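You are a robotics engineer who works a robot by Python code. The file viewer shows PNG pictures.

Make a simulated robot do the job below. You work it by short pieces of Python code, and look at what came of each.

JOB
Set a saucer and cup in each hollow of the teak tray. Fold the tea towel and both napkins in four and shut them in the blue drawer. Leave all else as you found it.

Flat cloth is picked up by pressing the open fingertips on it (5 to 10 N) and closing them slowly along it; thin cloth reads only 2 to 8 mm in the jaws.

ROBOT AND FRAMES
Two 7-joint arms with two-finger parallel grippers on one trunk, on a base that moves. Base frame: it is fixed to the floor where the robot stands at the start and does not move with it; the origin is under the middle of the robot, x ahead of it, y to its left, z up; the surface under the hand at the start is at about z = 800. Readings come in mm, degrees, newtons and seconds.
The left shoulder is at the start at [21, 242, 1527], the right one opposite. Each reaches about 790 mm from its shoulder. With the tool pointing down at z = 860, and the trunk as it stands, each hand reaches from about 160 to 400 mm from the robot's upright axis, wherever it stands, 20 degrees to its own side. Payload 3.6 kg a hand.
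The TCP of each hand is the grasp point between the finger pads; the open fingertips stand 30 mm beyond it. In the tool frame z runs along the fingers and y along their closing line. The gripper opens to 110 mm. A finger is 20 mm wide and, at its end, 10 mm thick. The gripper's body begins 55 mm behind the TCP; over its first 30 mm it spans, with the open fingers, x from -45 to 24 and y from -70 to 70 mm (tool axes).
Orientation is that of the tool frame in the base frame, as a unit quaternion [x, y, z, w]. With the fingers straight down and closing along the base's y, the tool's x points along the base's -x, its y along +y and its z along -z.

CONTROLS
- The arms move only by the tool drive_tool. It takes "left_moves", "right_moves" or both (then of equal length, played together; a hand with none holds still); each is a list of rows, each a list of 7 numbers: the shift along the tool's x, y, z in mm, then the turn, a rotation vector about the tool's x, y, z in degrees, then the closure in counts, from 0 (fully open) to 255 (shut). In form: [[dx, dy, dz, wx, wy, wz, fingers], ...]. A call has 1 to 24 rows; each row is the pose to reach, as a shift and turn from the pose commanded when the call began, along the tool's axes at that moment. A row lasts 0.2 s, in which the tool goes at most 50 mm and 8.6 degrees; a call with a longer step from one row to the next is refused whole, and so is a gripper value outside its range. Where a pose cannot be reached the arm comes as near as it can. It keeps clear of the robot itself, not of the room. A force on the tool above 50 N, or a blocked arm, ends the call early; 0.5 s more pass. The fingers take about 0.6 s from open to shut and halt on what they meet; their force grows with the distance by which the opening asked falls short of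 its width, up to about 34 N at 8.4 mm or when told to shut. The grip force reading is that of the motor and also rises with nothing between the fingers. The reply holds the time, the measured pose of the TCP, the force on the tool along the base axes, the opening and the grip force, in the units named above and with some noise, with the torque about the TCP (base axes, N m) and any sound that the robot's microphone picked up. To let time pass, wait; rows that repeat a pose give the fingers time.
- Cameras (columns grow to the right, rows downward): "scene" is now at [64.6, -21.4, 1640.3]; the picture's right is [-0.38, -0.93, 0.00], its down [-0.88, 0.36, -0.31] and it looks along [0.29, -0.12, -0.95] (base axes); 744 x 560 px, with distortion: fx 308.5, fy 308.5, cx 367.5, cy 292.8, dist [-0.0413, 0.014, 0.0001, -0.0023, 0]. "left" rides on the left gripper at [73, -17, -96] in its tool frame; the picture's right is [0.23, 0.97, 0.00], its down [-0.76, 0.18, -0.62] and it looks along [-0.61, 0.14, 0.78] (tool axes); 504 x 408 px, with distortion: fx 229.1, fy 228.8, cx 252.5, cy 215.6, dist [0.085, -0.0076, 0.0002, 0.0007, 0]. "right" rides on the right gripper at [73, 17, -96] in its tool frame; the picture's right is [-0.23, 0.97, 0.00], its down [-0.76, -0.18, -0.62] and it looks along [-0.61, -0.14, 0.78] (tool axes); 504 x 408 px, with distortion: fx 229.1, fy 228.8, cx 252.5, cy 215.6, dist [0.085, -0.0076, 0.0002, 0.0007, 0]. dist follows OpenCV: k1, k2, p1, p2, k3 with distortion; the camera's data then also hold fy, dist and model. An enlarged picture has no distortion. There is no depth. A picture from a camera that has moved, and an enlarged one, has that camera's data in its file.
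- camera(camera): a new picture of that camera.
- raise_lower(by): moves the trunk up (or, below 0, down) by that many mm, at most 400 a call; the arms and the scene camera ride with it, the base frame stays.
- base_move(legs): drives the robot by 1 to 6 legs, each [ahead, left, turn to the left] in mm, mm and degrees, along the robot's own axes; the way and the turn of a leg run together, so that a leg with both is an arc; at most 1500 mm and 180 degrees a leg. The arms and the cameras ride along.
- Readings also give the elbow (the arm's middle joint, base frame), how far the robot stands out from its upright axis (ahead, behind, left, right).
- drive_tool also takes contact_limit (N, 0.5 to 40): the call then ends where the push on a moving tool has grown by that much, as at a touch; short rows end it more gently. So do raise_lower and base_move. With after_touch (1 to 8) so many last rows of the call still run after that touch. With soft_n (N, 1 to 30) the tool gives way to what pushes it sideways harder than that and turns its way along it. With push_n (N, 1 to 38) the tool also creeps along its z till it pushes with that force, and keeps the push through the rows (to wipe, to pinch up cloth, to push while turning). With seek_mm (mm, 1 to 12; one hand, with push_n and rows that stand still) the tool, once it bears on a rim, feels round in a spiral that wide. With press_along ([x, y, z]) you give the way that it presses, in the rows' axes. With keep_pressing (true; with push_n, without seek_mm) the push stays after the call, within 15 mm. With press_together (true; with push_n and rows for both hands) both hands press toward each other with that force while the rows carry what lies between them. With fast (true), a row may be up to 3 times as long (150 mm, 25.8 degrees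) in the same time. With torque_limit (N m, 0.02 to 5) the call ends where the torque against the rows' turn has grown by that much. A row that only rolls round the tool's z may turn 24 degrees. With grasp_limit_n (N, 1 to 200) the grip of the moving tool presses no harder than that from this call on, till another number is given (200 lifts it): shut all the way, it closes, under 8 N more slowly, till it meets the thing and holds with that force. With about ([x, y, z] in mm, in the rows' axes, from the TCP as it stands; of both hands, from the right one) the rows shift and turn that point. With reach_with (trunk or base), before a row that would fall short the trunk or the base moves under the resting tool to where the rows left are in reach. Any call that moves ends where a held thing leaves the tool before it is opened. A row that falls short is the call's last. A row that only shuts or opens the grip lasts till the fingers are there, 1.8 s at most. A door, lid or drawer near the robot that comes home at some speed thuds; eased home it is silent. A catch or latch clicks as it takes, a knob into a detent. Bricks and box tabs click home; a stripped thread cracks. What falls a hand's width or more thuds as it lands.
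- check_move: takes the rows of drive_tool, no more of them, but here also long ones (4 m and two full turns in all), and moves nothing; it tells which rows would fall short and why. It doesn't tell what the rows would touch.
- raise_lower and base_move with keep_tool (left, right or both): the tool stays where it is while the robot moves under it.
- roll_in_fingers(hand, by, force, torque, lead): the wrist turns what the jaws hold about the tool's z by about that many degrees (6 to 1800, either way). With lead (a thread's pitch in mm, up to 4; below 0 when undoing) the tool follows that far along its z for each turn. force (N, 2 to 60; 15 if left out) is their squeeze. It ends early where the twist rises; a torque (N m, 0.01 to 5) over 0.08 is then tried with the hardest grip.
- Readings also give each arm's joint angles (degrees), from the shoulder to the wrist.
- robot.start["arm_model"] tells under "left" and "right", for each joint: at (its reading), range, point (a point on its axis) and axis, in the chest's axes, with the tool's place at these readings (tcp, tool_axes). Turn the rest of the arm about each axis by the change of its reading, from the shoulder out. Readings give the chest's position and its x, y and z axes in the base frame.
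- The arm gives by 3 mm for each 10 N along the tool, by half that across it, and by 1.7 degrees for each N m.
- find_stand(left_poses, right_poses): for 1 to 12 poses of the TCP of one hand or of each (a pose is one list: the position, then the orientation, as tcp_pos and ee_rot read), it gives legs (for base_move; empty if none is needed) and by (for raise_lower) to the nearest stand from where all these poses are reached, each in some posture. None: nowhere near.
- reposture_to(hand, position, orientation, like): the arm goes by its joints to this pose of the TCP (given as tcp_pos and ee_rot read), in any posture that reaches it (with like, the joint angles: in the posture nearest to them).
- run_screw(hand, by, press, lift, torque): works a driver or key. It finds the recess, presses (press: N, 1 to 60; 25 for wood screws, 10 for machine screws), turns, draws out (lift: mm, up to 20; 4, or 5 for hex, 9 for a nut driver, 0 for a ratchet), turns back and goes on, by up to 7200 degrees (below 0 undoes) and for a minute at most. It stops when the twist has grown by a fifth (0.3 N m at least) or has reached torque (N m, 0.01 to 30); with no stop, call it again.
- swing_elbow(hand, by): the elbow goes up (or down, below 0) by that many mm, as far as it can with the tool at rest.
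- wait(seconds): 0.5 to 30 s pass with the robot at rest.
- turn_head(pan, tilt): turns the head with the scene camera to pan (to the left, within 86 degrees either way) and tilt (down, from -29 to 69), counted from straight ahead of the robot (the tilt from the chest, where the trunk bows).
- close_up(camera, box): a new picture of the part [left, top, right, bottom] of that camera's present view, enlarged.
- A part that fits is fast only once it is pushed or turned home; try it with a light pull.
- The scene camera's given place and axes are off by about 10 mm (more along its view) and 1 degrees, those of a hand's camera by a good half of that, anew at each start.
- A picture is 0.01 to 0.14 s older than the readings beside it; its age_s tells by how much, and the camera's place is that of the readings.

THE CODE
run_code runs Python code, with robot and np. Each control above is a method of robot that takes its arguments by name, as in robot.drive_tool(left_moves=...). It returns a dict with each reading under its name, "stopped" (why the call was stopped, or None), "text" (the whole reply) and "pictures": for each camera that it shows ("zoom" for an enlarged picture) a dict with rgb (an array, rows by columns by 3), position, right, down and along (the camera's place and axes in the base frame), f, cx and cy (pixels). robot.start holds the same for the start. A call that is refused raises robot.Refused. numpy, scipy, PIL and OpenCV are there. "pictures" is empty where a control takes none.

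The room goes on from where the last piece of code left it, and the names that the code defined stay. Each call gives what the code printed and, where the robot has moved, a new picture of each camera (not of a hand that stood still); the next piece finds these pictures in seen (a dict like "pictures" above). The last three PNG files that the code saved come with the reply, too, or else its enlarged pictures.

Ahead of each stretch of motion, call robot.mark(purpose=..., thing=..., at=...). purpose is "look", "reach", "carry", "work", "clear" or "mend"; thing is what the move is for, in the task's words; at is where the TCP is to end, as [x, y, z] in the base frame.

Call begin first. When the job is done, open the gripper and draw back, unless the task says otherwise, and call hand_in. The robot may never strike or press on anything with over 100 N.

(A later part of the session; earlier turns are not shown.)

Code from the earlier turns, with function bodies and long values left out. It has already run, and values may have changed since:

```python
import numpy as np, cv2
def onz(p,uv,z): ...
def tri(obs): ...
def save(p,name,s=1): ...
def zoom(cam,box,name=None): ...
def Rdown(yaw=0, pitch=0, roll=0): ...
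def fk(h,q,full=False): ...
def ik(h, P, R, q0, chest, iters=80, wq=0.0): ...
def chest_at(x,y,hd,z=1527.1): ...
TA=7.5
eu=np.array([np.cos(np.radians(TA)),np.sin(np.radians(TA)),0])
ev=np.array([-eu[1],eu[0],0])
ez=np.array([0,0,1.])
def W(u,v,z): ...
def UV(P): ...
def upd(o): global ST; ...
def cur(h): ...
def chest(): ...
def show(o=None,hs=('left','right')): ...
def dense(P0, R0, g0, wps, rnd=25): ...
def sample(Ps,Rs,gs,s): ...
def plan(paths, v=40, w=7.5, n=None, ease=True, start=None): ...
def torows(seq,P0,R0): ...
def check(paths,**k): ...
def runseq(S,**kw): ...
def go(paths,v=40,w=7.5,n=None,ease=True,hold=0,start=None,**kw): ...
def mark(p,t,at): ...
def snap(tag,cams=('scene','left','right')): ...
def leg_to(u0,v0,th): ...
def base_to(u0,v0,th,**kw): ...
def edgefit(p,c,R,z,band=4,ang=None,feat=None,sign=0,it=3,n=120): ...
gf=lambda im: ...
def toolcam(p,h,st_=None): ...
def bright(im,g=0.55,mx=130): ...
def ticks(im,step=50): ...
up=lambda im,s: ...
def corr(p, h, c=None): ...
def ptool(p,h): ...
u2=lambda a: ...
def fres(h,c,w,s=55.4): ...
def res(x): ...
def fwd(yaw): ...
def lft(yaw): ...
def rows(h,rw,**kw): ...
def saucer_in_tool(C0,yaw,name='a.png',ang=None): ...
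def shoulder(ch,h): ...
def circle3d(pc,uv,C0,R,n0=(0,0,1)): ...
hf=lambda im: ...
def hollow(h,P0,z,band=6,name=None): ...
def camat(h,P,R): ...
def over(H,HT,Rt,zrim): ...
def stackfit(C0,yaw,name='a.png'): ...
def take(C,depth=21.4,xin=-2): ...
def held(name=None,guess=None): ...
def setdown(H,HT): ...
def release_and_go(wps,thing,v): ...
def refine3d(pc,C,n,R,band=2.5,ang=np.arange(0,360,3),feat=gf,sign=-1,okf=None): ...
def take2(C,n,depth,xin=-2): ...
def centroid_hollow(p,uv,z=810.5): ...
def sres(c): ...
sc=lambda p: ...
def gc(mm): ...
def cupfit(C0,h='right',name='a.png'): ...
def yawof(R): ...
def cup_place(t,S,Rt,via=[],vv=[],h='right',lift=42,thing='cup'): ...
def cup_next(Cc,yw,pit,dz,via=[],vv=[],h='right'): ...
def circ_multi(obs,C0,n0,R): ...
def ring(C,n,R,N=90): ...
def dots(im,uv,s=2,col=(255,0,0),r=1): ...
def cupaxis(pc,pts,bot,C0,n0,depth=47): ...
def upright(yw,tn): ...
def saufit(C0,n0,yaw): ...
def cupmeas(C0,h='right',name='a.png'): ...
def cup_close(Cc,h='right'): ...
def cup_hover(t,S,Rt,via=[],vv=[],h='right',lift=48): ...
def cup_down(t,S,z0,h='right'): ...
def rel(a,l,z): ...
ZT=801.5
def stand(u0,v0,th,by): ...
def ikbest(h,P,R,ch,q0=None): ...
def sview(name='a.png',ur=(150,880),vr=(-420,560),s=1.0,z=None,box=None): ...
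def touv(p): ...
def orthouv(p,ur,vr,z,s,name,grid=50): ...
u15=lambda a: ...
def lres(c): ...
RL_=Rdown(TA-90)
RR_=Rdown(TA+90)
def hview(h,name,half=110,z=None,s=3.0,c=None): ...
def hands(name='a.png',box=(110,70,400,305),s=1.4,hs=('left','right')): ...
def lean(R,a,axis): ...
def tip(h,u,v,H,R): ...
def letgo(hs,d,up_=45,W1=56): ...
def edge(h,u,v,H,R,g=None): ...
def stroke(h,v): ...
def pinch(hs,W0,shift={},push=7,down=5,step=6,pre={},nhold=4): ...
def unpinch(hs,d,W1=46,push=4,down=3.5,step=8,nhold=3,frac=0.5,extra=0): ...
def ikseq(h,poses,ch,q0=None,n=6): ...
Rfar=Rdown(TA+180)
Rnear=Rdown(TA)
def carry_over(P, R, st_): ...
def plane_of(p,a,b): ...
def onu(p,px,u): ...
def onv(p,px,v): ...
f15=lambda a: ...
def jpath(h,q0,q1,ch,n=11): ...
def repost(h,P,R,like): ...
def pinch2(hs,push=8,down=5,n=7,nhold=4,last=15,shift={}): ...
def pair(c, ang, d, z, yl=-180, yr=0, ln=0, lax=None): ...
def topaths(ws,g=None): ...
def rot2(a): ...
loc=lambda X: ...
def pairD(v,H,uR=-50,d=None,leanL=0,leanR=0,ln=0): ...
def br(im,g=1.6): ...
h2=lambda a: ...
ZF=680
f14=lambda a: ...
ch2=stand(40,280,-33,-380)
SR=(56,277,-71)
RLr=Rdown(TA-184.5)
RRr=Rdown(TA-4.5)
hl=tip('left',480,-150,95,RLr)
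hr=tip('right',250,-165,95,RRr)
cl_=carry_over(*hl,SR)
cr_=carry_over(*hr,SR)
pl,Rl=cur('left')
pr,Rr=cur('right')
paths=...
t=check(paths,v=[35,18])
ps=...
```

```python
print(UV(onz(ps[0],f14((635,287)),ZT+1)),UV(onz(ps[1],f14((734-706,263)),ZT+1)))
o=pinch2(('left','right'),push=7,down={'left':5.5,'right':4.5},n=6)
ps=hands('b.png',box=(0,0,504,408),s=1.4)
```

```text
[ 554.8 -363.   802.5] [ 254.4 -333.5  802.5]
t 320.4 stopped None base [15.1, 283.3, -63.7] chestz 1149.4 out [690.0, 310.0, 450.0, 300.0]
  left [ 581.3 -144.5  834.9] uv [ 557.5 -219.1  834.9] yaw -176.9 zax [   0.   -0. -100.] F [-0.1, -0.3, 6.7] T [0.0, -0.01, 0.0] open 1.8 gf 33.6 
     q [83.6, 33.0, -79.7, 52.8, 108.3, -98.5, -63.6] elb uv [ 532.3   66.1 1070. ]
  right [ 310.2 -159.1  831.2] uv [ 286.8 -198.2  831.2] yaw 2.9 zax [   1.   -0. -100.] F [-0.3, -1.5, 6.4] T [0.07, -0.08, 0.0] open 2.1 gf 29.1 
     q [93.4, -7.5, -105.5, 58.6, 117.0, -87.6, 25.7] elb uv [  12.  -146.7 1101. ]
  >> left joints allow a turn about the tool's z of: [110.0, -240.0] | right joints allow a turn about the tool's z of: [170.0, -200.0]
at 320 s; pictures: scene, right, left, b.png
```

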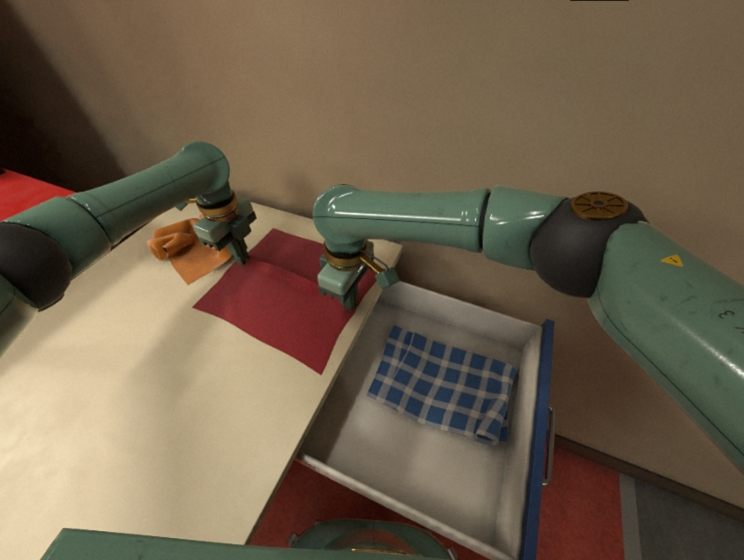

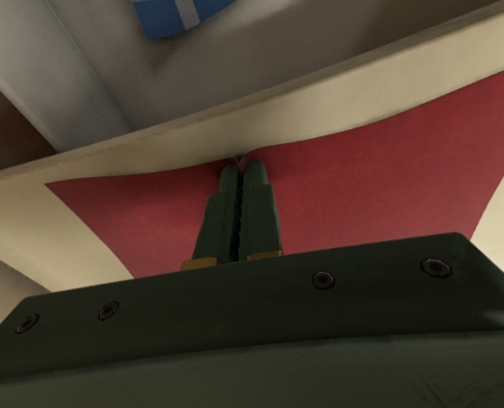

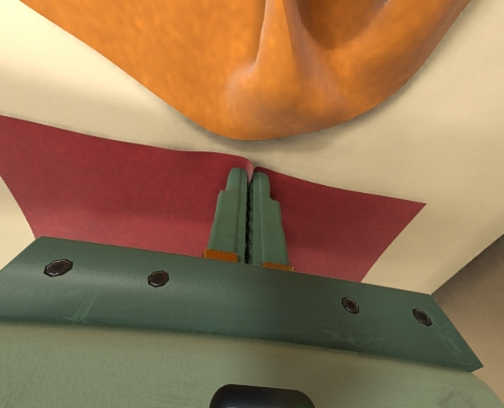

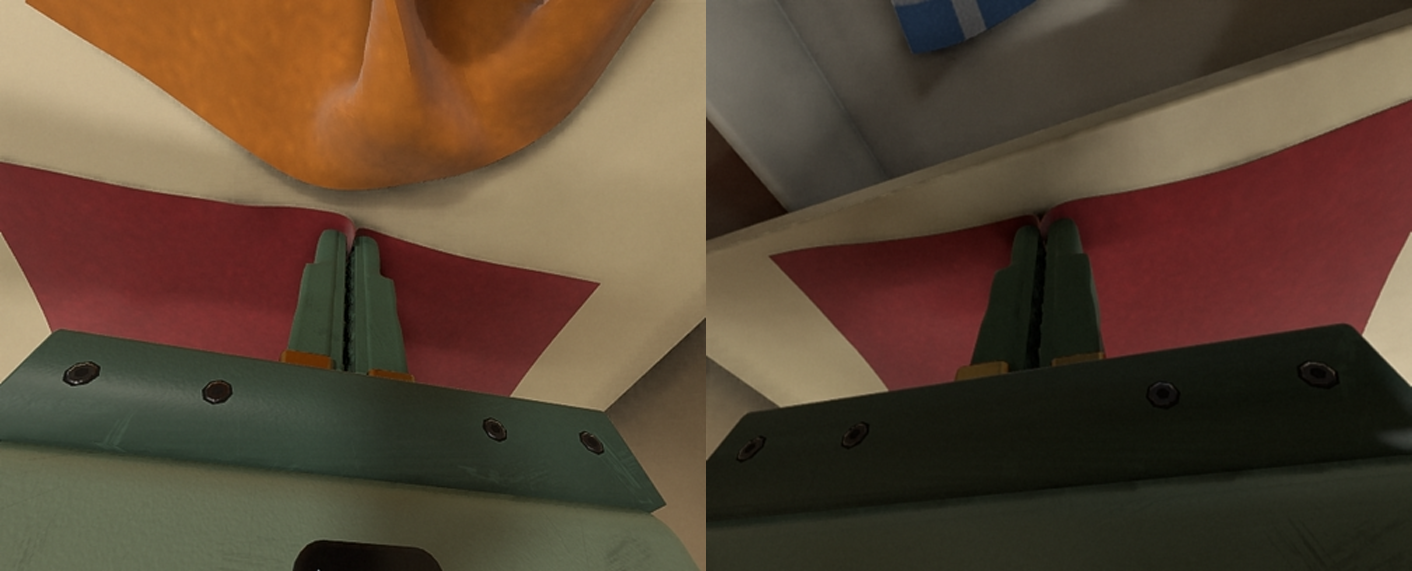

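```python
pl,_=cur('left');pr,_=cur('right');dN=np.linalg.norm((pl-pr)[:2])+1;c0_=UV((pl+pr)/2)[:2];e_=UV(pl-pr);a0=np.degrees(np.arctan2(e_[1],e_[0]));print(dN,c0_,a0)
SW=(42,281,-33)
tgt=pair((505,80),90,dN,ZT+168);fin={h:carry_over(*tgt[h],SW) for h in tgt}
c1_=UV((fin['left'][0]+fin['right'][0])/2)[:2];e_=UV(fin['left'][0]-fin['right'][0]);a1=np.degrees(np.arctan2(e_[1],e_[0]));print(c1_,a1)
c0b=c0_+np.array([-15,15])
ws=[pair(c0_,a0,dN,ZT+20),pair(c0b,a0,dN,ZT+150)]+[pair(c0b+(c1_-c0b)*s,a0+(a1-a0)*s,dN,ZT+168) for s in np.linspace(0.2,1,5)]
paths=topaths(ws)
t=check(paths,v=[12,30]+[35]*5,w=7)
mark('work','red napkin',pair((345,80),90,dN,ZT+8)['right'][0])
if 'every row' in t:
    o=go(paths,v=[12,30]+[35]*5,w=7)
    o=base_to(*SW)
    ps=hands('b.png',box=(0,0,504,408),s=1.4)
```

```text
272.49285441793853 [ 422.1 -208.7] -4.417332865199074
[ 291.5 -165.4] 51.79999999999998
16 rows: every row is in reach
t 324.2 stopped None base [15.1, 283.3, -63.7] chestz 1149.8 out [630.0, 310.0, 530.0, 320.0]
  left [380.9  -8.7 999. ] uv [376.5 -58.3 999. ] yaw -120.9 zax [  -0.    0. -100.] F [-0.1, 0.1, 0.3] T [-0.02, -0.01, -0.04] open 2.1 gf 33.5 
     q [114.7, 50.3, -98.0, 122.5, 133.1, -106.5, 48.1] elb uv [ 587.   138.8 1197.1]
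  right [ 242.  -243.6  997. ] uv [ 208.1 -273.1  997. ] yaw 59.2 zax [  -0.   -0. -100.] F [-0.6, -0.1, -0.1] T [0.04, -0.09, -0.03] open 2.1 gf 29.4 
     q [103.4, 8.6, -86.5, 67.7, 130.0, -116.5, -24.8] elb uv [ -66.7 -184.  1163.9]
  >> left joints allow a turn about the tool's z of: [260.0, -150.0] | right joints allow a turn about the tool's z of: [220.0, -170.0]
t 326.5 stopped None base [5.1, 282.2, -25.9] chestz 1149.8 out [630.0, 290.0, 530.0, 330.0]
  left [471.4 278.7 998.9] uv [503.7 214.8 998.9] yaw -82.9 zax [  -0.    0. -100.] F [0.1, -0.3, 0.3] T [0.0, 0.0, -0.03] open 2.1 gf 34.0 
     q [114.7, 50.3, -98.0, 122.5, 133.1, -106.5, 48.1] elb uv [ 548.   500.7 1196.9]
  right [506.7   8.1 996.9] uv [503.4 -58.1 996.9] yaw 97.2 zax [  -0.   -0. -100.] F [-0.5, -0.4, 0.3] T [0.1, -0.07, -0.04] open 2.1 gf 28.8 
     q [103.4, 8.6, -86.5, 67.8, 130.0, -116.4, -24.7] elb uv [ 232.5 -156.7 1163.9]
base uv [ 41.9 279.1   0. ] th -33.4
at 326 s; pictures: scene, right, left, b.png
```

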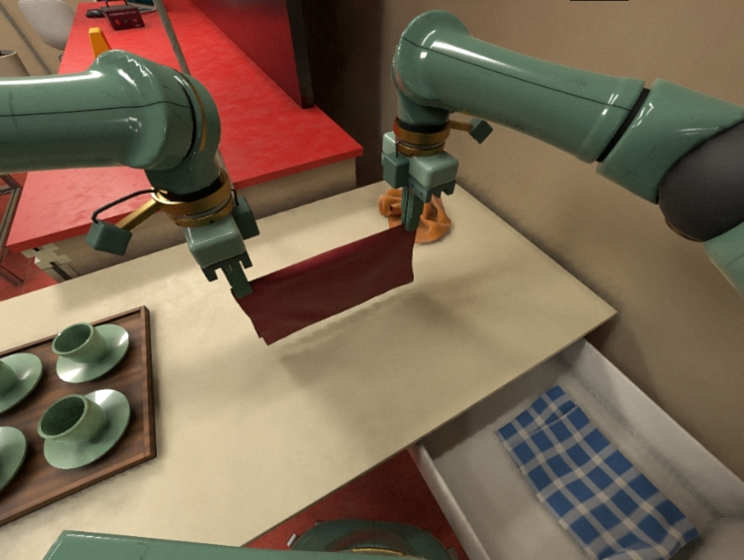

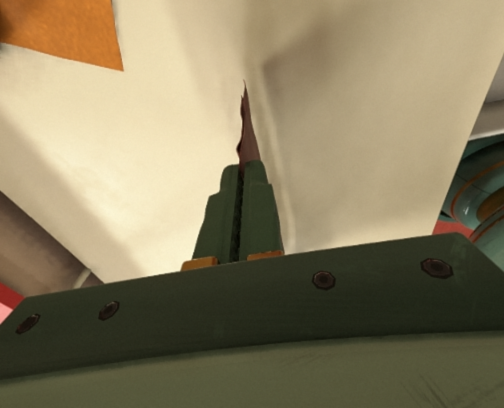

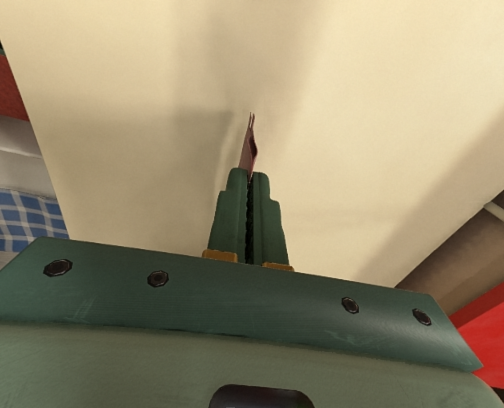

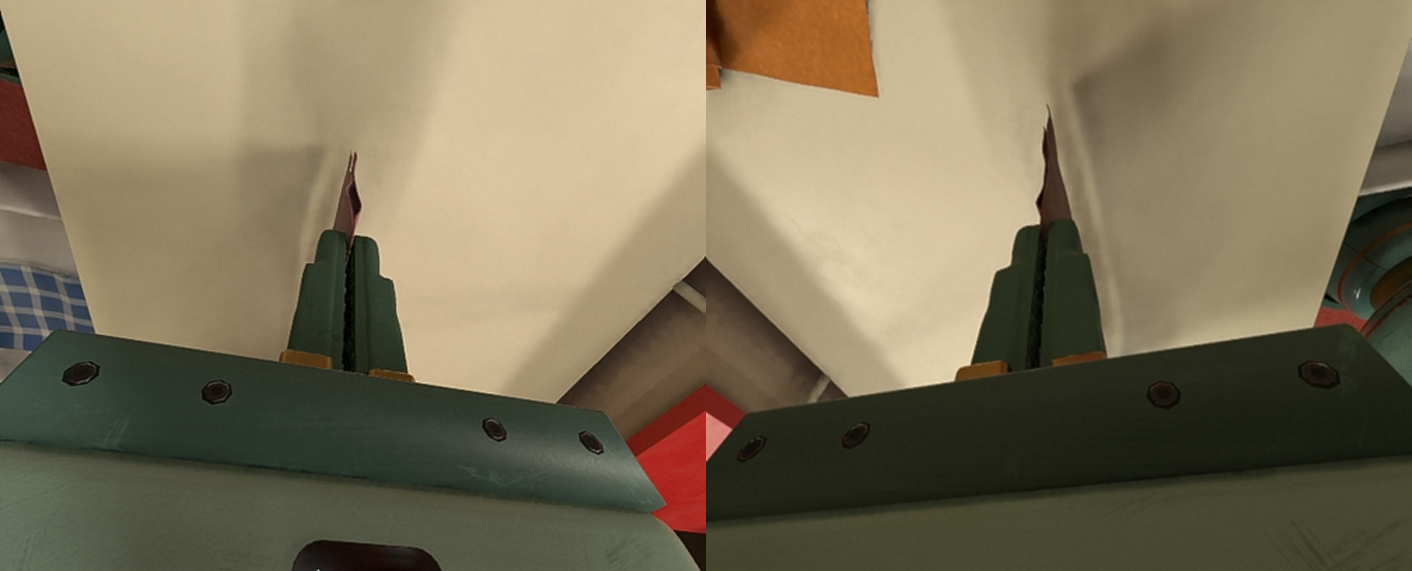

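```python
def lay_path(cv,us,Hs,lns,d,z0=ZT):
    return topaths([pair((u,cv),90,d,z0+H,ln=-l) for u,H,l in zip(us,Hs,lns)])
paths=lay_path(80,[512,490,460,400,352],[142,126,104,50,6],[0,0,0,8,16],dN)
print(np.round(UV(paths['left'][-1][1][:,2]),2))
t=check(paths,v=[25,20,22,24,18])
if 'every row' in t:
    o=go(paths,v=[25,20,22,24,18])
    p=sview('a.png',ur=(250,650),vr=(-150,300),s=1.8)
    ps=hands('b.png',box=(0,0,504,408),s=1.4)
```

```text
[ 0.3 -0.  -1. ]
13 rows: every row is in reach
t 329.5 stopped None base [5.1, 282.2, -25.9] chestz 1149.8 out [480.0, 290.0, 400.0, 480.0]
  left [312.4 259.2 840. ] uv [343.6 216.2 840. ] yaw -82.5 zax [ 27.   3. -96.] F [0.1, -0.1, 0.5] T [0.0, 0.04, -0.02] open 2.1 gf 33.8 
     q [96.9, 18.8, -119.3, 141.6, 92.8, -108.7, 106.3] elb uv [ 541.   332.2 1113. ]
  right [347.8 -10.9 837. ] uv [343.4 -56.2 837. ] yaw 97.4 zax [ 27.   3. -96.] F [-0.1, -1.1, 0.5] T [0.17, 0.01, 0.05] open 2.1 gf 29.1 
     q [78.2, 40.4, -90.1, 121.3, 82.8, -90.9, -12.8] elb uv [  80.1 -251.5 1049. ]
  >> left joints allow a turn about the tool's z of: [270.0, -40.0] | right joints allow a turn about the tool's z of: [180.0, -160.0]
at 329 s; pictures: scene, right, left, a.png, b.png
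```

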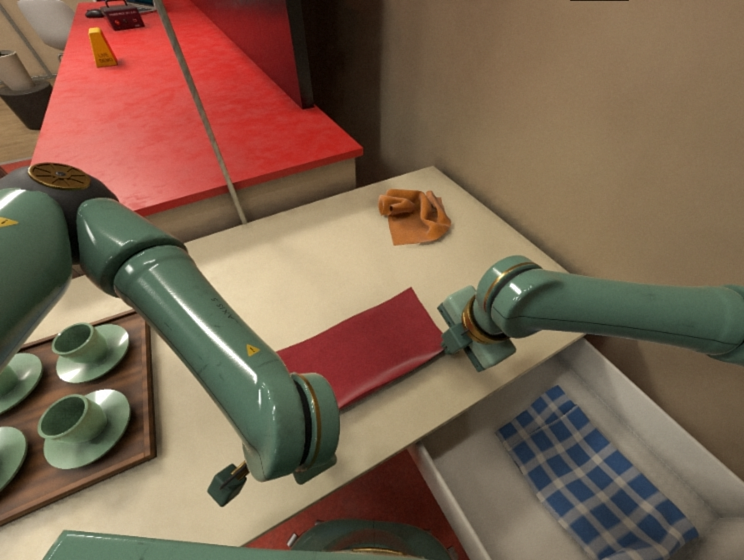

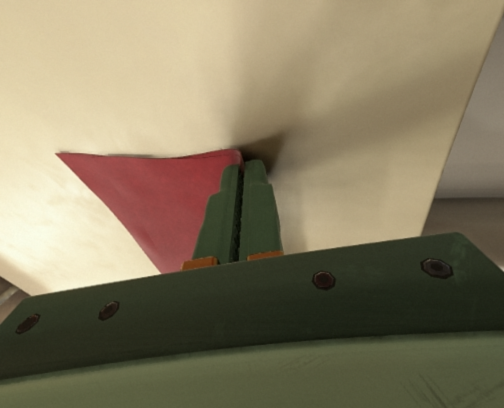

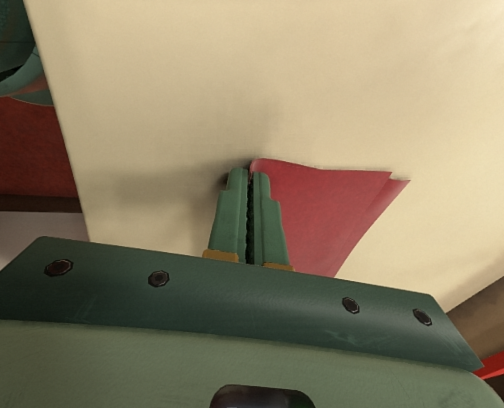

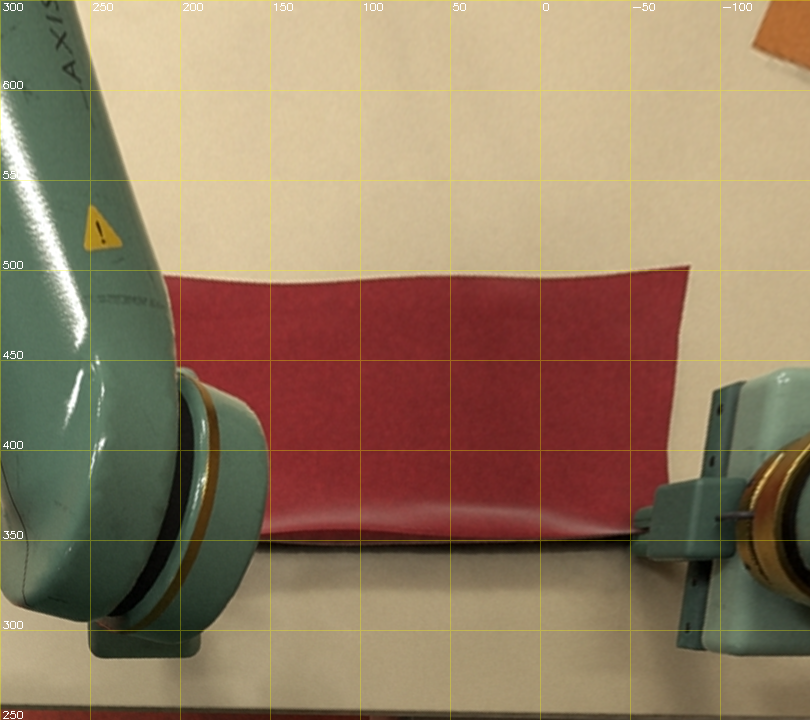

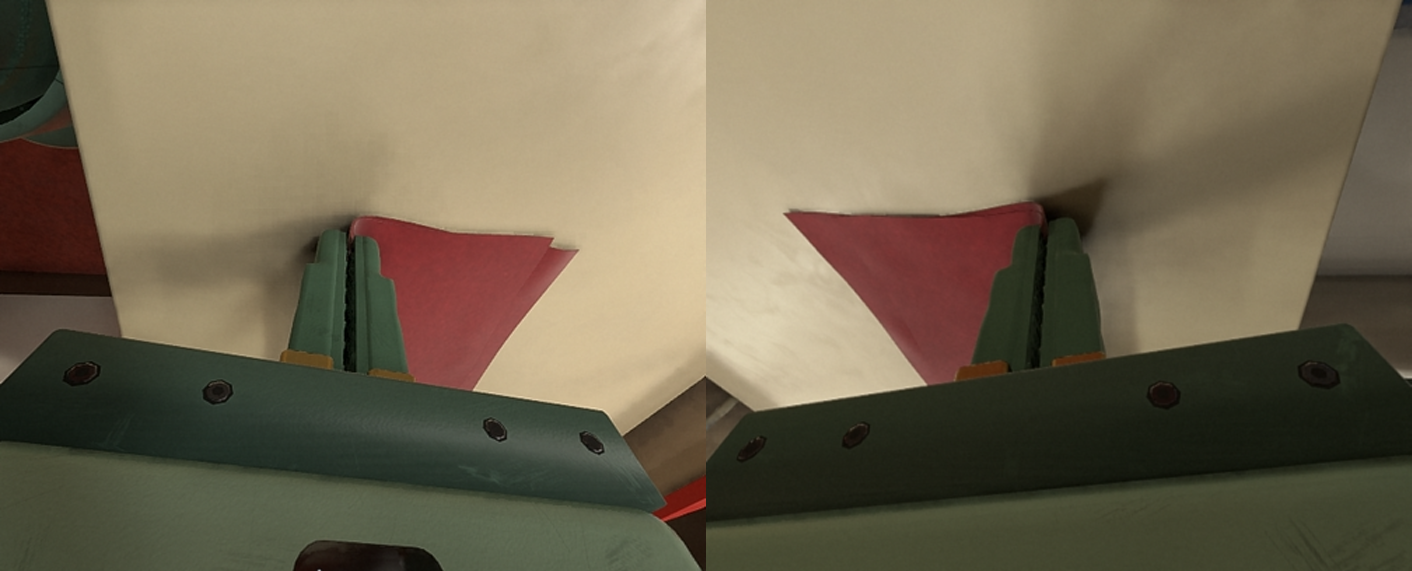

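```python
def relwp(u,cv,d,z0=ZT):
    ws=[pair((u-7,cv),90,d,z0+7,ln=-13),pair((u-16,cv),90,d,z0+10,ln=-9),pair((u-22,cv),90,d,z0+22,ln=-5),pair((u-15,cv),90,d,z0+50,ln=0)]
    return ws,[gc(14),gc(22),gc(26),gc(34)]
ws,gs=relwp(352,80,dN)
for s in (0.25,0.5,0.75,1): ws.append(pair((337+(420-337)*s,80-3*s),90*(1-s),dN+(146-dN)*min(1,s*1.1),ZT+62-14*s));gs.append(gc(34+12*s))
paths={h:[w_[h]+(g_,) for w_,g_ in zip(ws,gs)] for h in ('left','right')}
vs=[7,9,13,28,45,45,45,45]
t=check(paths,v=vs,w=8.3)
mark('reach','red napkin',tip('right',350,77,0,Rnear)[0])
if 'every row' in t:
    o=go(paths,v=vs,w=8.3)
    ps=hands('b.png',box=(0,0,504,408),s=1.4)
    p=sview('a.png',ur=(250,650),vr=(-150,300),s=1.8)
```

```text
16 rows: every row is in reach
t 333.1 stopped None base [5.1, 282.2, -25.9] chestz 1150.8 out [560.0, 290.0, 400.0, 350.0]
  left [478.5 139.9 883.3] uv [492.7  76.2 883.3] yaw -172.5 zax [  -0.    0. -100.] F [-0.2, 0.4, 0.4] T [-0.06, -0.04, 0.0] open 45.5 gf 0.1 
     q [88.2, 24.5, -87.5, 97.4, 113.2, -108.1, -39.4] elb uv [ 544.6  360.  1086. ]
  right [333.3 121.1 879.1] uv [346.3  76.6 879.1] yaw 7.3 zax [   0.    1. -100.] F [-0.3, -1.0, 0.4] T [0.12, -0.04, 0.0] open 46.0 gf 0.1 
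     q [99.8, 12.7, -104.3, 114.2, 110.5, -91.7, 96.6] elb uv [ 217.8 -175.  1137. ]
  >> left joints allow a turn about the tool's z of: [140.0, -240.0] | right joints allow a turn about the tool's z of: [80.0, -300.0]
at 333 s; pictures: scene, right, left, b.png, a.png
```

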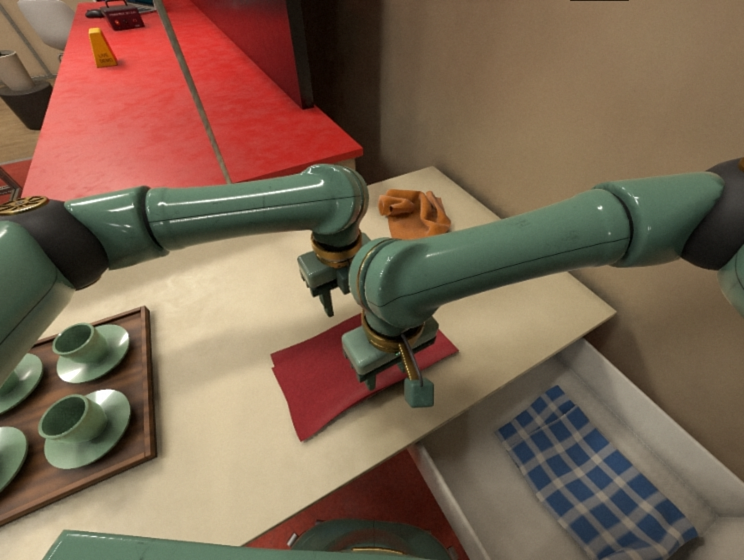

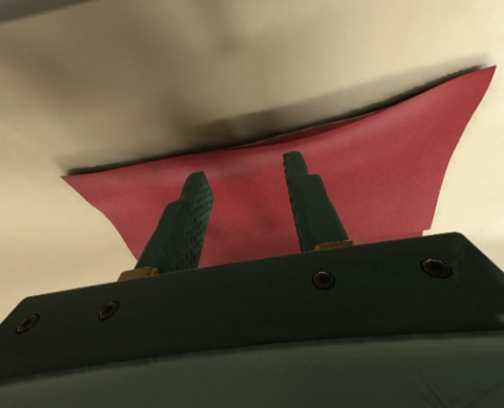

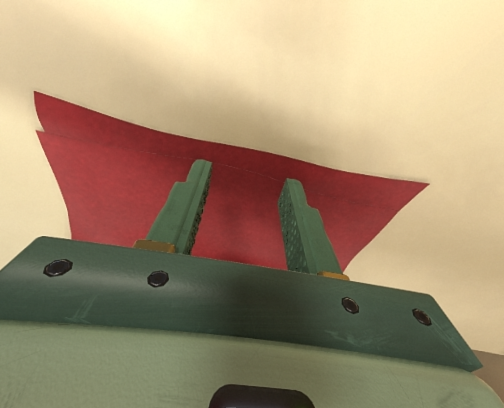

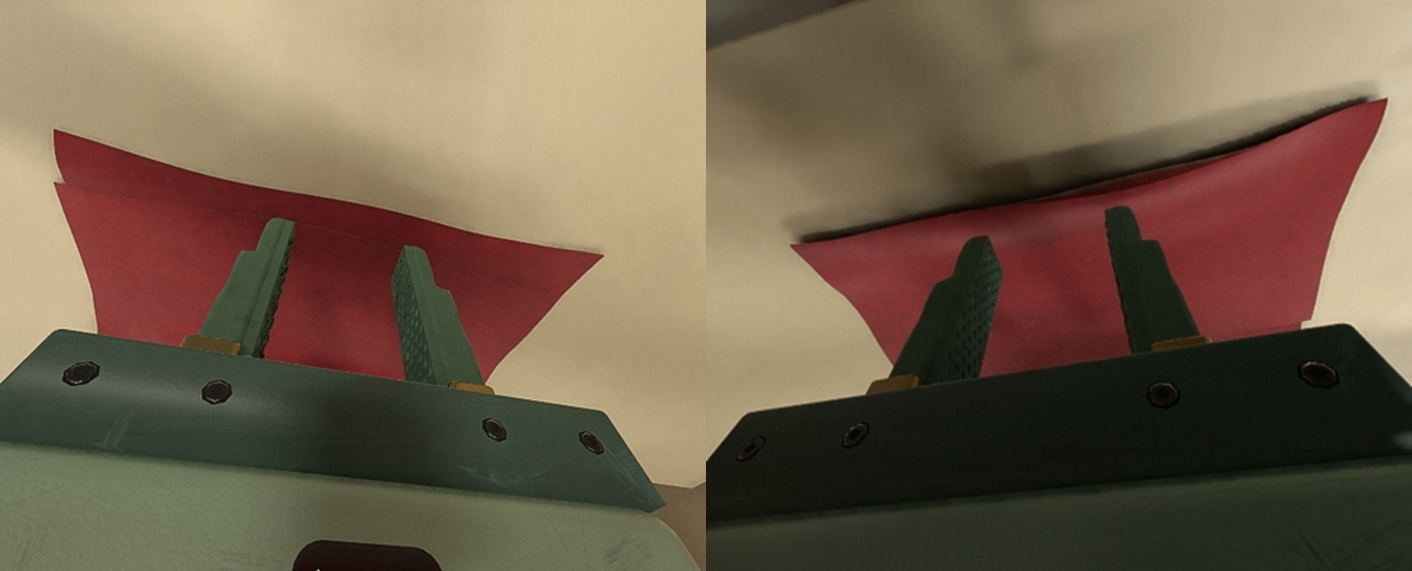

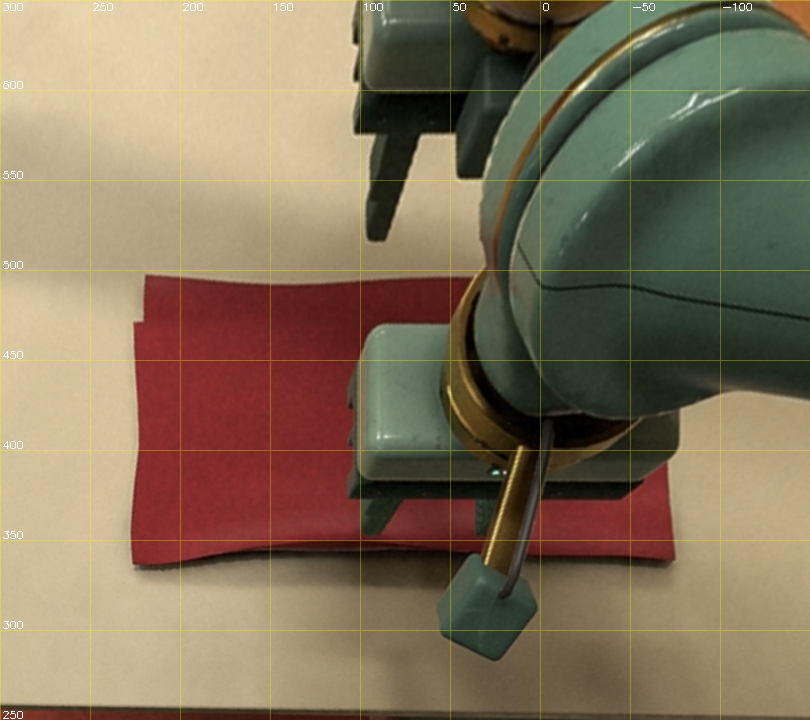

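```python
for nm,i,px,dz in (('bot L',0,(54,130),1),('top L',0,(54,183),2),('bot R',0,(603,255),1),('bot mid',0,(350,202),1),('top mid',0,(350,232),2),('fold R',1,(791-706,245),5),('fold L',1,(1387-706,99),5),('fold mid',1,(1040-706,200),6)):
    print(nm,UV(onz(ps[i],f14(px),ZT+dz)))
za=corr(zoom('left',(170,110,340,220)),'left');zb=corr(zoom('right',(160,100,330,210)),'right')
save(np.hstack([up(br(za['rgb'],1.7),1.4),up(br(zb['rgb'],1.7),1.4)]),'b.png')
```

```text
bot L [498.2 222.6 802.5]
top L [470.5 230.  803.5]
bot R [496.7 -81.  802.5]
bot mid [495.   74.8 802.5]
top mid [477.9  71.1 803.5]
fold R [336.7 -69.4 806.5]
fold L [334.7 226.4 806.5]
fold mid [343.2  71.2 807.5]
at 333 s; pictures: b.png
```

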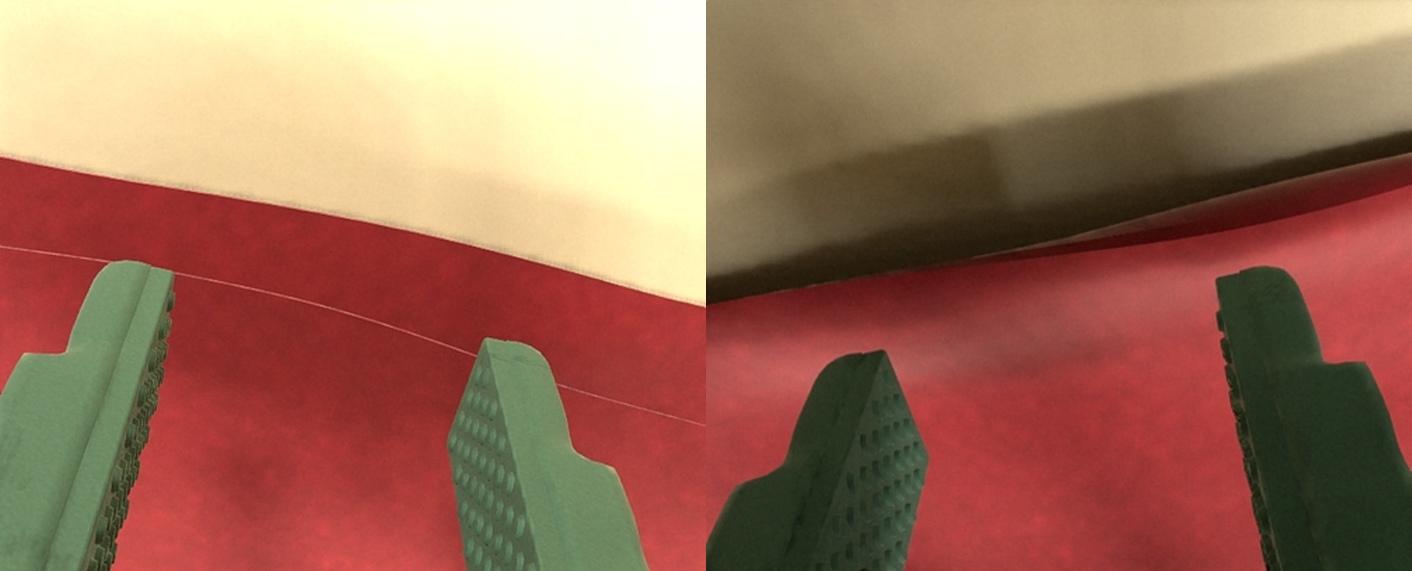

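```python
paths={'left':[tip('left',489.5,73,4,Rfar)],'right':[tip('right',354,77.5,5,Rnear)+(gc(62),)]}
t=check(paths,v=20)
if 'every row' in t:
    o=go(paths,v=20)
    ps0=hands('a.png')
    o=pinch2(('left','right'),push=8,down={'left':5,'right':5.5},n=7)
    ps=hands('b.png')
```

```text
4 rows: every row is in reach
t 334.4 stopped None base [5.1, 282.2, -25.9] chestz 1150.8 out [560.0, 290.0, 400.0, 340.0]
  left [475.8 136.5 838.8] uv [489.5  73.2 838.8] yaw -172.5 zax [   0.    0. -100.] F [0.0, 0.2, 0.3] T [-0.02, -0.01, -0.01] open 45.5 gf 0.0 
     q [82.7, 23.0, -88.3, 94.6, 105.8, -104.3, -42.1] elb uv [ 536.1  357.  1057. ]
  right [341.6 123.8 836.9] uv [354.8  78.2 836.9] yaw 7.7 zax [  -0.   -0. -100.] F [0.0, -0.7, 0.7] T [0.11, -0.01, 0.0] open 62.1 gf 0.0 
     q [94.4, 10.9, -106.7, 109.2, 104.7, -89.7, 93.7] elb uv [ 221.3 -166.4 1106.1]
  >> left joints allow a turn about the tool's z of: [130.0, -220.0] | right joints allow a turn about the tool's z of: [80.0, -270.0]
t 337.7 stopped None base [5.1, 282.2, -25.9] chestz 1150.6 out [560.0, 290.0, 400.0, 340.0]
  left [475.8 136.2 833.9] uv [489.5  72.9 833.9] yaw -172.5 zax [   0.   -0. -100.] F [-1.3, 0.7, 7.9] T [0.03, 0.07, -0.02] open 1.8 gf 33.9 
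     q [82.0, 23.0, -88.1, 94.1, 104.9, -103.5, -42.9] elb uv [ 535.3  357.1 1054.2]
  right [341.2 123.8 831.7] uv [354.4  78.2 831.7] yaw 7.6 zax [   1.   -0. -100.] F [0.2, 0.5, 6.4] T [0.14, -0.09, -0.03] open 2.3 gf 31.4 
     q [93.9, 10.8, -107.3, 109.0, 103.4, -89.4, 94.1] elb uv [ 221.4 -165.3 1102.9]
  >> left joints allow a turn about the tool's z of: [130.0, -220.0] | right joints allow a turn about the tool's z of: [80.0, -270.0]
at 338 s; pictures: scene, right, left, a.png, b.png
```

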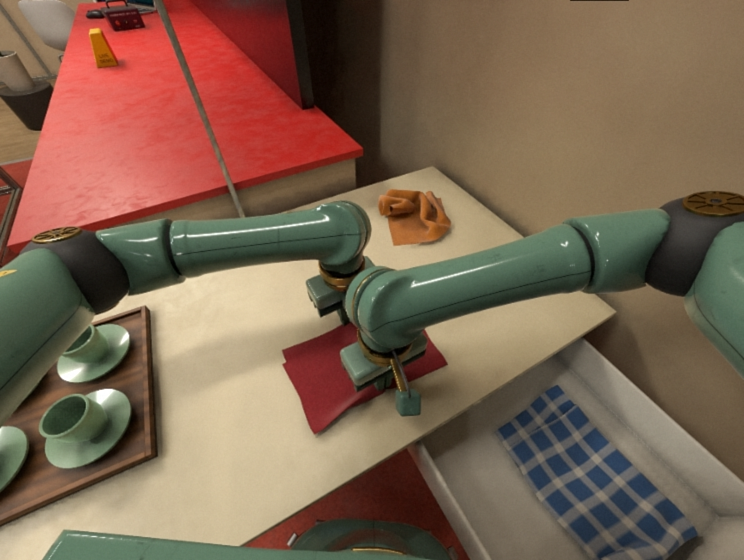

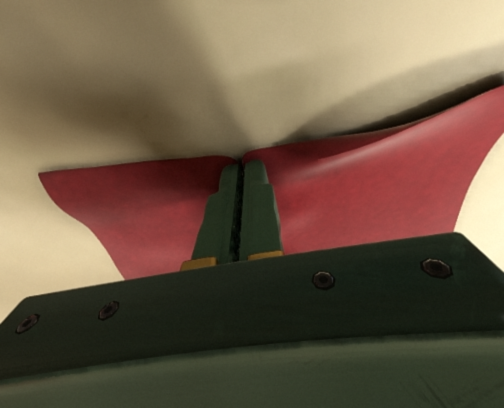

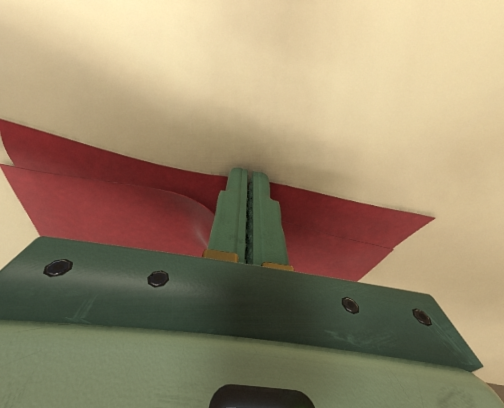

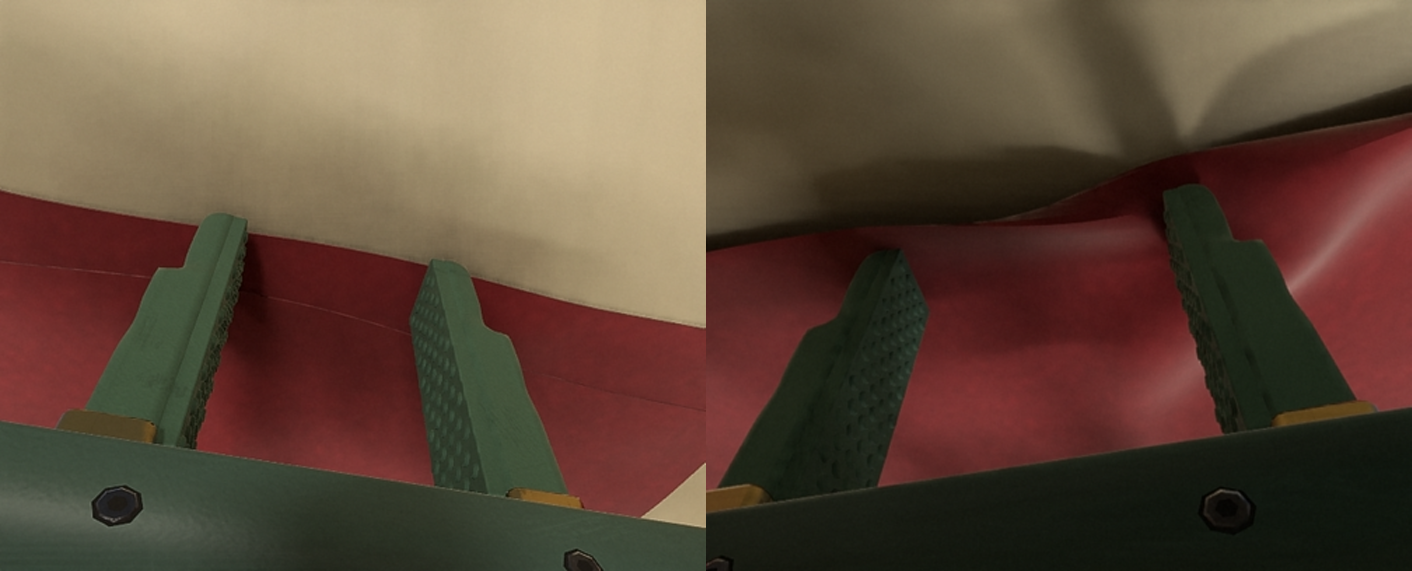

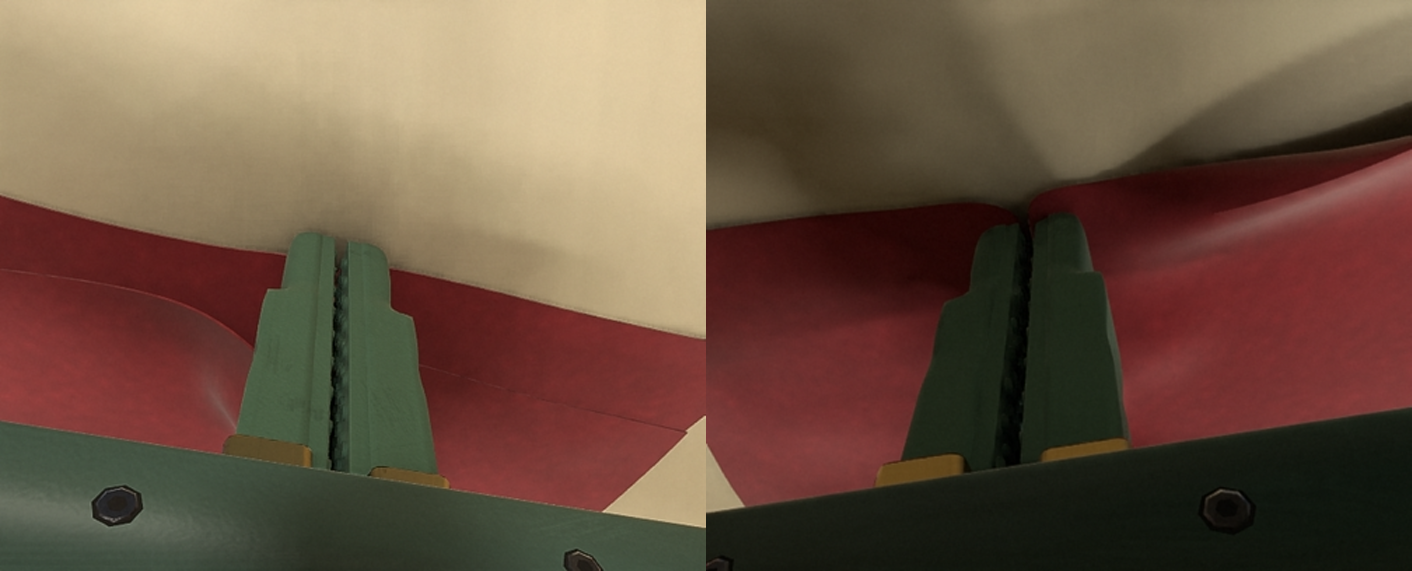

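```python
pl,_=cur('left');pr,_=cur('right');d2=np.linalg.norm((pl-pr)[:2])+1;c0_=UV((pl+pr)/2)[:2];e_=UV(pl-pr);a0=np.degrees(np.arctan2(e_[1],e_[0]));print(d2,c0_,a0)
SL2=(60,290,-80)
tgt=pairD(-70,ZT+170-ZF,uR=60,d=d2);fin={h:carry_over(*tgt[h],SL2) for h in tgt}
c1_=UV((fin['left'][0]+fin['right'][0])/2)[:2];e_=UV(fin['left'][0]-fin['right'][0]);a1=np.degrees(np.arctan2(e_[1],e_[0]));print(c1_,a1)
ws=[pair(c0_,a0,d2,ZT+20,yl=-180-a0,yr=-a0),pair(c0_,a0,d2,ZT+150)]+[pair(c0_+(c1_-c0_)*s,a0+(a1-a0)*s,d2,ZT+170) for s in np.linspace(0.25,1,4)]
paths=topaths(ws);vs=[12,28]+[35]*4
t=check(paths,v=vs,w=7)
mark('carry','red napkin',pairD(20,10,uR=85,d=d2)['right'][0])
if 'every row' in t:
    o=go(paths,v=vs,w=7)
    ps=hands('b.png')
    p=sc(zoom('scene',(220,200,520,450)));save(up(br(p['rgb'],1.3),1.4),'a.png')
```

```text
136.16996707848975 [422.   75.6] -2.2364938296029395
[351.   80.5] 45.74062775635532
15 rows: every row is in reach
t 341.1 stopped None base [5.1, 282.2, -25.9] chestz 1148.8 out [440.0, 290.0, 420.0, 410.0]
  left [ 377.4  180.5 1001.4] uv [ 397.7  129.7 1001.4] yaw -127.0 zax [   0.   -0. -100.] F [-0.1, 0.1, 0.2] T [-0.03, -0.01, -0.03] open 1.8 gf 33.1 
     q [116.4, 27.2, -96.9, 122.3, 132.7, -99.8, 23.1] elb uv [ 545.9  377.  1220.8]
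  right [297.9  70.4 999.2] uv [304.5  30.9 999.2] yaw 53.1 zax [  -1.   -0. -100.] F [-0.4, -0.3, 0.1] T [0.06, -0.05, -0.04] open 2.3 gf 30.8 
     q [108.3, 25.7, -88.4, 125.5, 134.2, -109.7, 56.4] elb uv [ 164.7 -221.5 1186.1]
  >> left joints allow a turn about the tool's z of: [240.0, -200.0] | right joints allow a turn about the tool's z of: [180.0, -260.0]
at 342 s; pictures: scene, right, left, b.png, a.png
```

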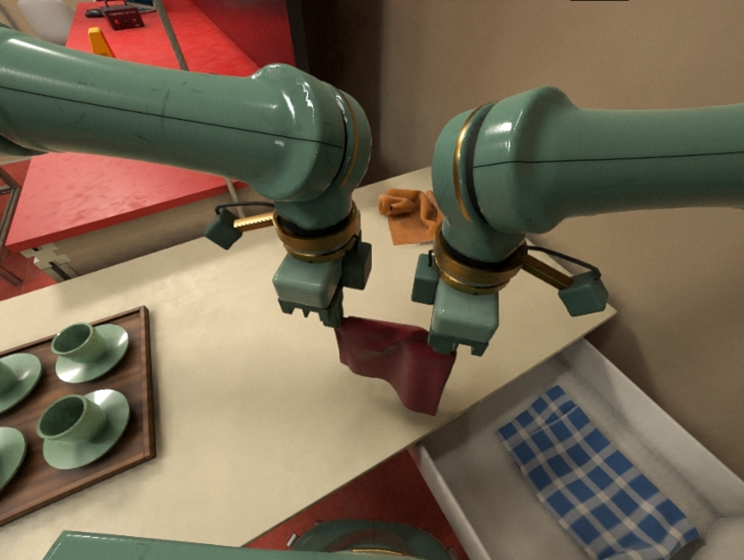

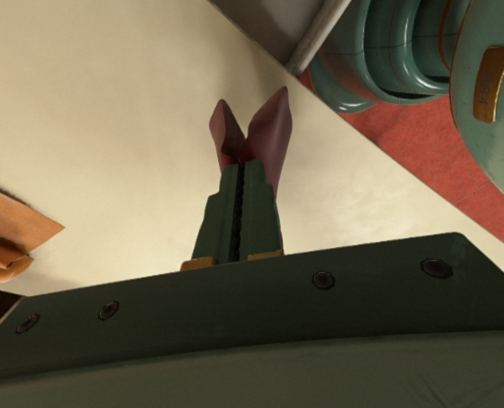

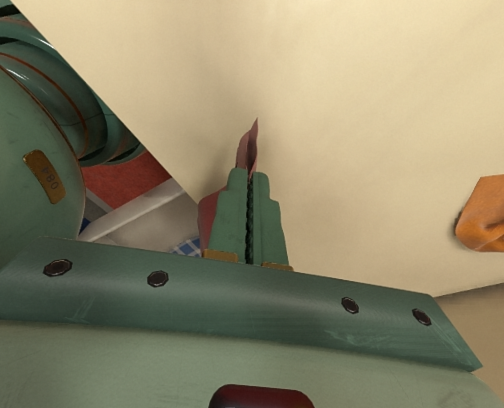

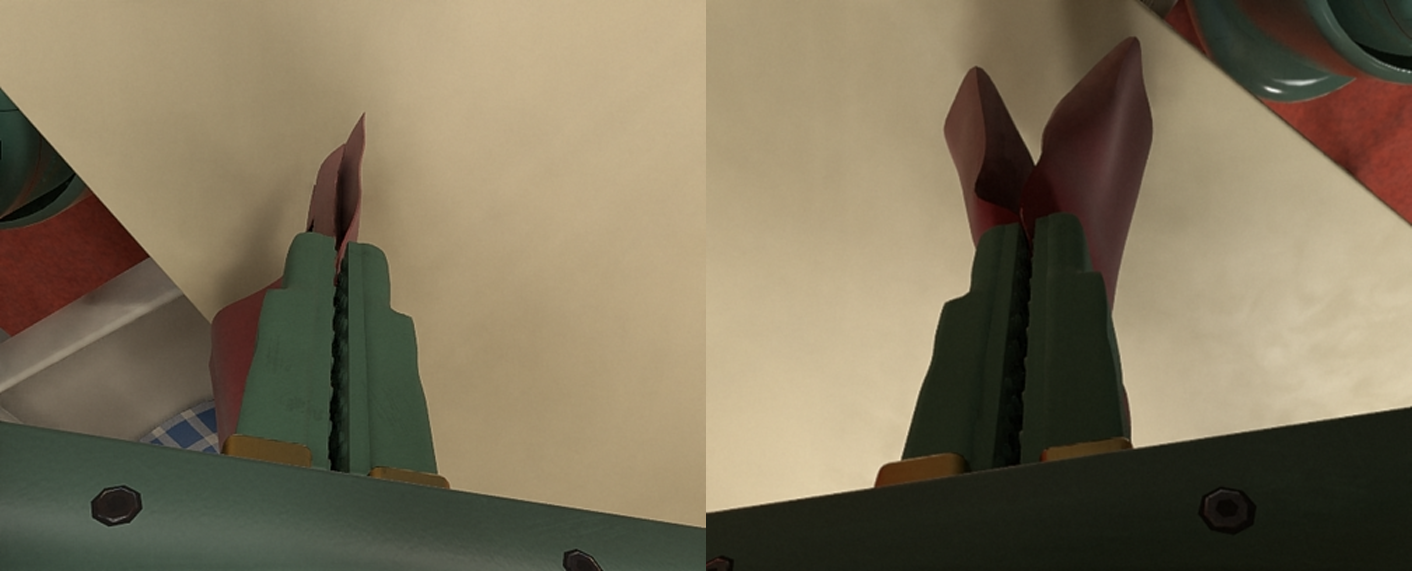

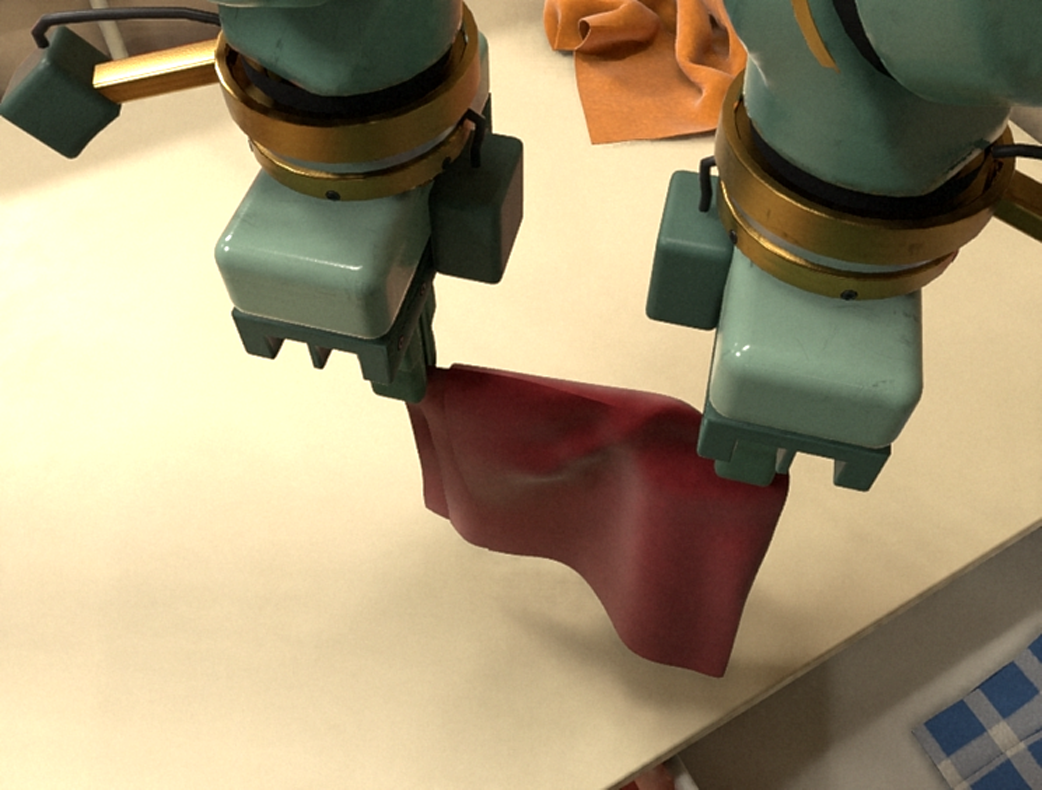

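```python
Pr,Rr=cur('right');Pl,Rl=cur('left');tipR=Pr+Rr[:,2]*30;e_=(Pl-Pr);e_[2]=0;e_/=np.linalg.norm(e_);n_=np.cross(ez,e_)
X,r_=tri([(p,f14((722,677))),(ps[1],f14((1136-706,37)))]);print('near leg',loc(X),r_)
X,r_=tri([(p,f14((427,507))),(ps[0],f14((345,145)))]);print('free corner near',loc(X),r_)
for dz in (130,145): print('far leg',loc(onz(ps[1],f14((976-706,67)),tipR[2]-dz)))
o=base_to(*SL2)
ps=hands('b.png',box=(0,0,504,408),s=1.4)
p=sview('a.png',ur=(-130,330),vr=(-350,120),s=1.7,z=ZF)
```

```text
near leg [ -18.   41. -121.] [0.010719685106198395, 0.010719685106185903]
free corner near [ 131.   -3. -112.] [1.4591464925921114, 1.4591464925921562]
far leg [ -21.  -23. -130.]
far leg [ -18.  -25. -145.]
t 344.2 stopped None base [23.0, 295.6, -72.7] chestz 1148.7 out [440.0, 300.0, 420.0, 410.0]
  left [ 204.8  -45.1 1001.3] uv [ 197.2  -71.4 1001.3] yaw -173.7 zax [  -0.   -0. -100.] F [-0.1, 0.1, 0.2] T [-0.01, 0.02, 0.01] open 1.8 gf 32.7 
     q [116.3, 27.3, -96.9, 122.3, 132.6, -99.8, 23.0] elb uv [ 477.8   -9.6 1221.1]
  right [ 69.9 -62.5 998.8] uv [ 61.1 -71.1 998.8] yaw 7.0 zax [  -1.    1. -100.] F [-0.4, -0.3, 0.6] T [0.04, -0.11, 0.02] open 2.3 gf 30.9 
     q [108.1, 25.7, -88.4, 125.6, 134.2, -109.8, 55.9] elb uv [-218.5 -142.5 1185.2]
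base uv [ 61.4 290.1   0. ] th -80.2
at 344 s; pictures: scene, right, left, b.png, a.png
```

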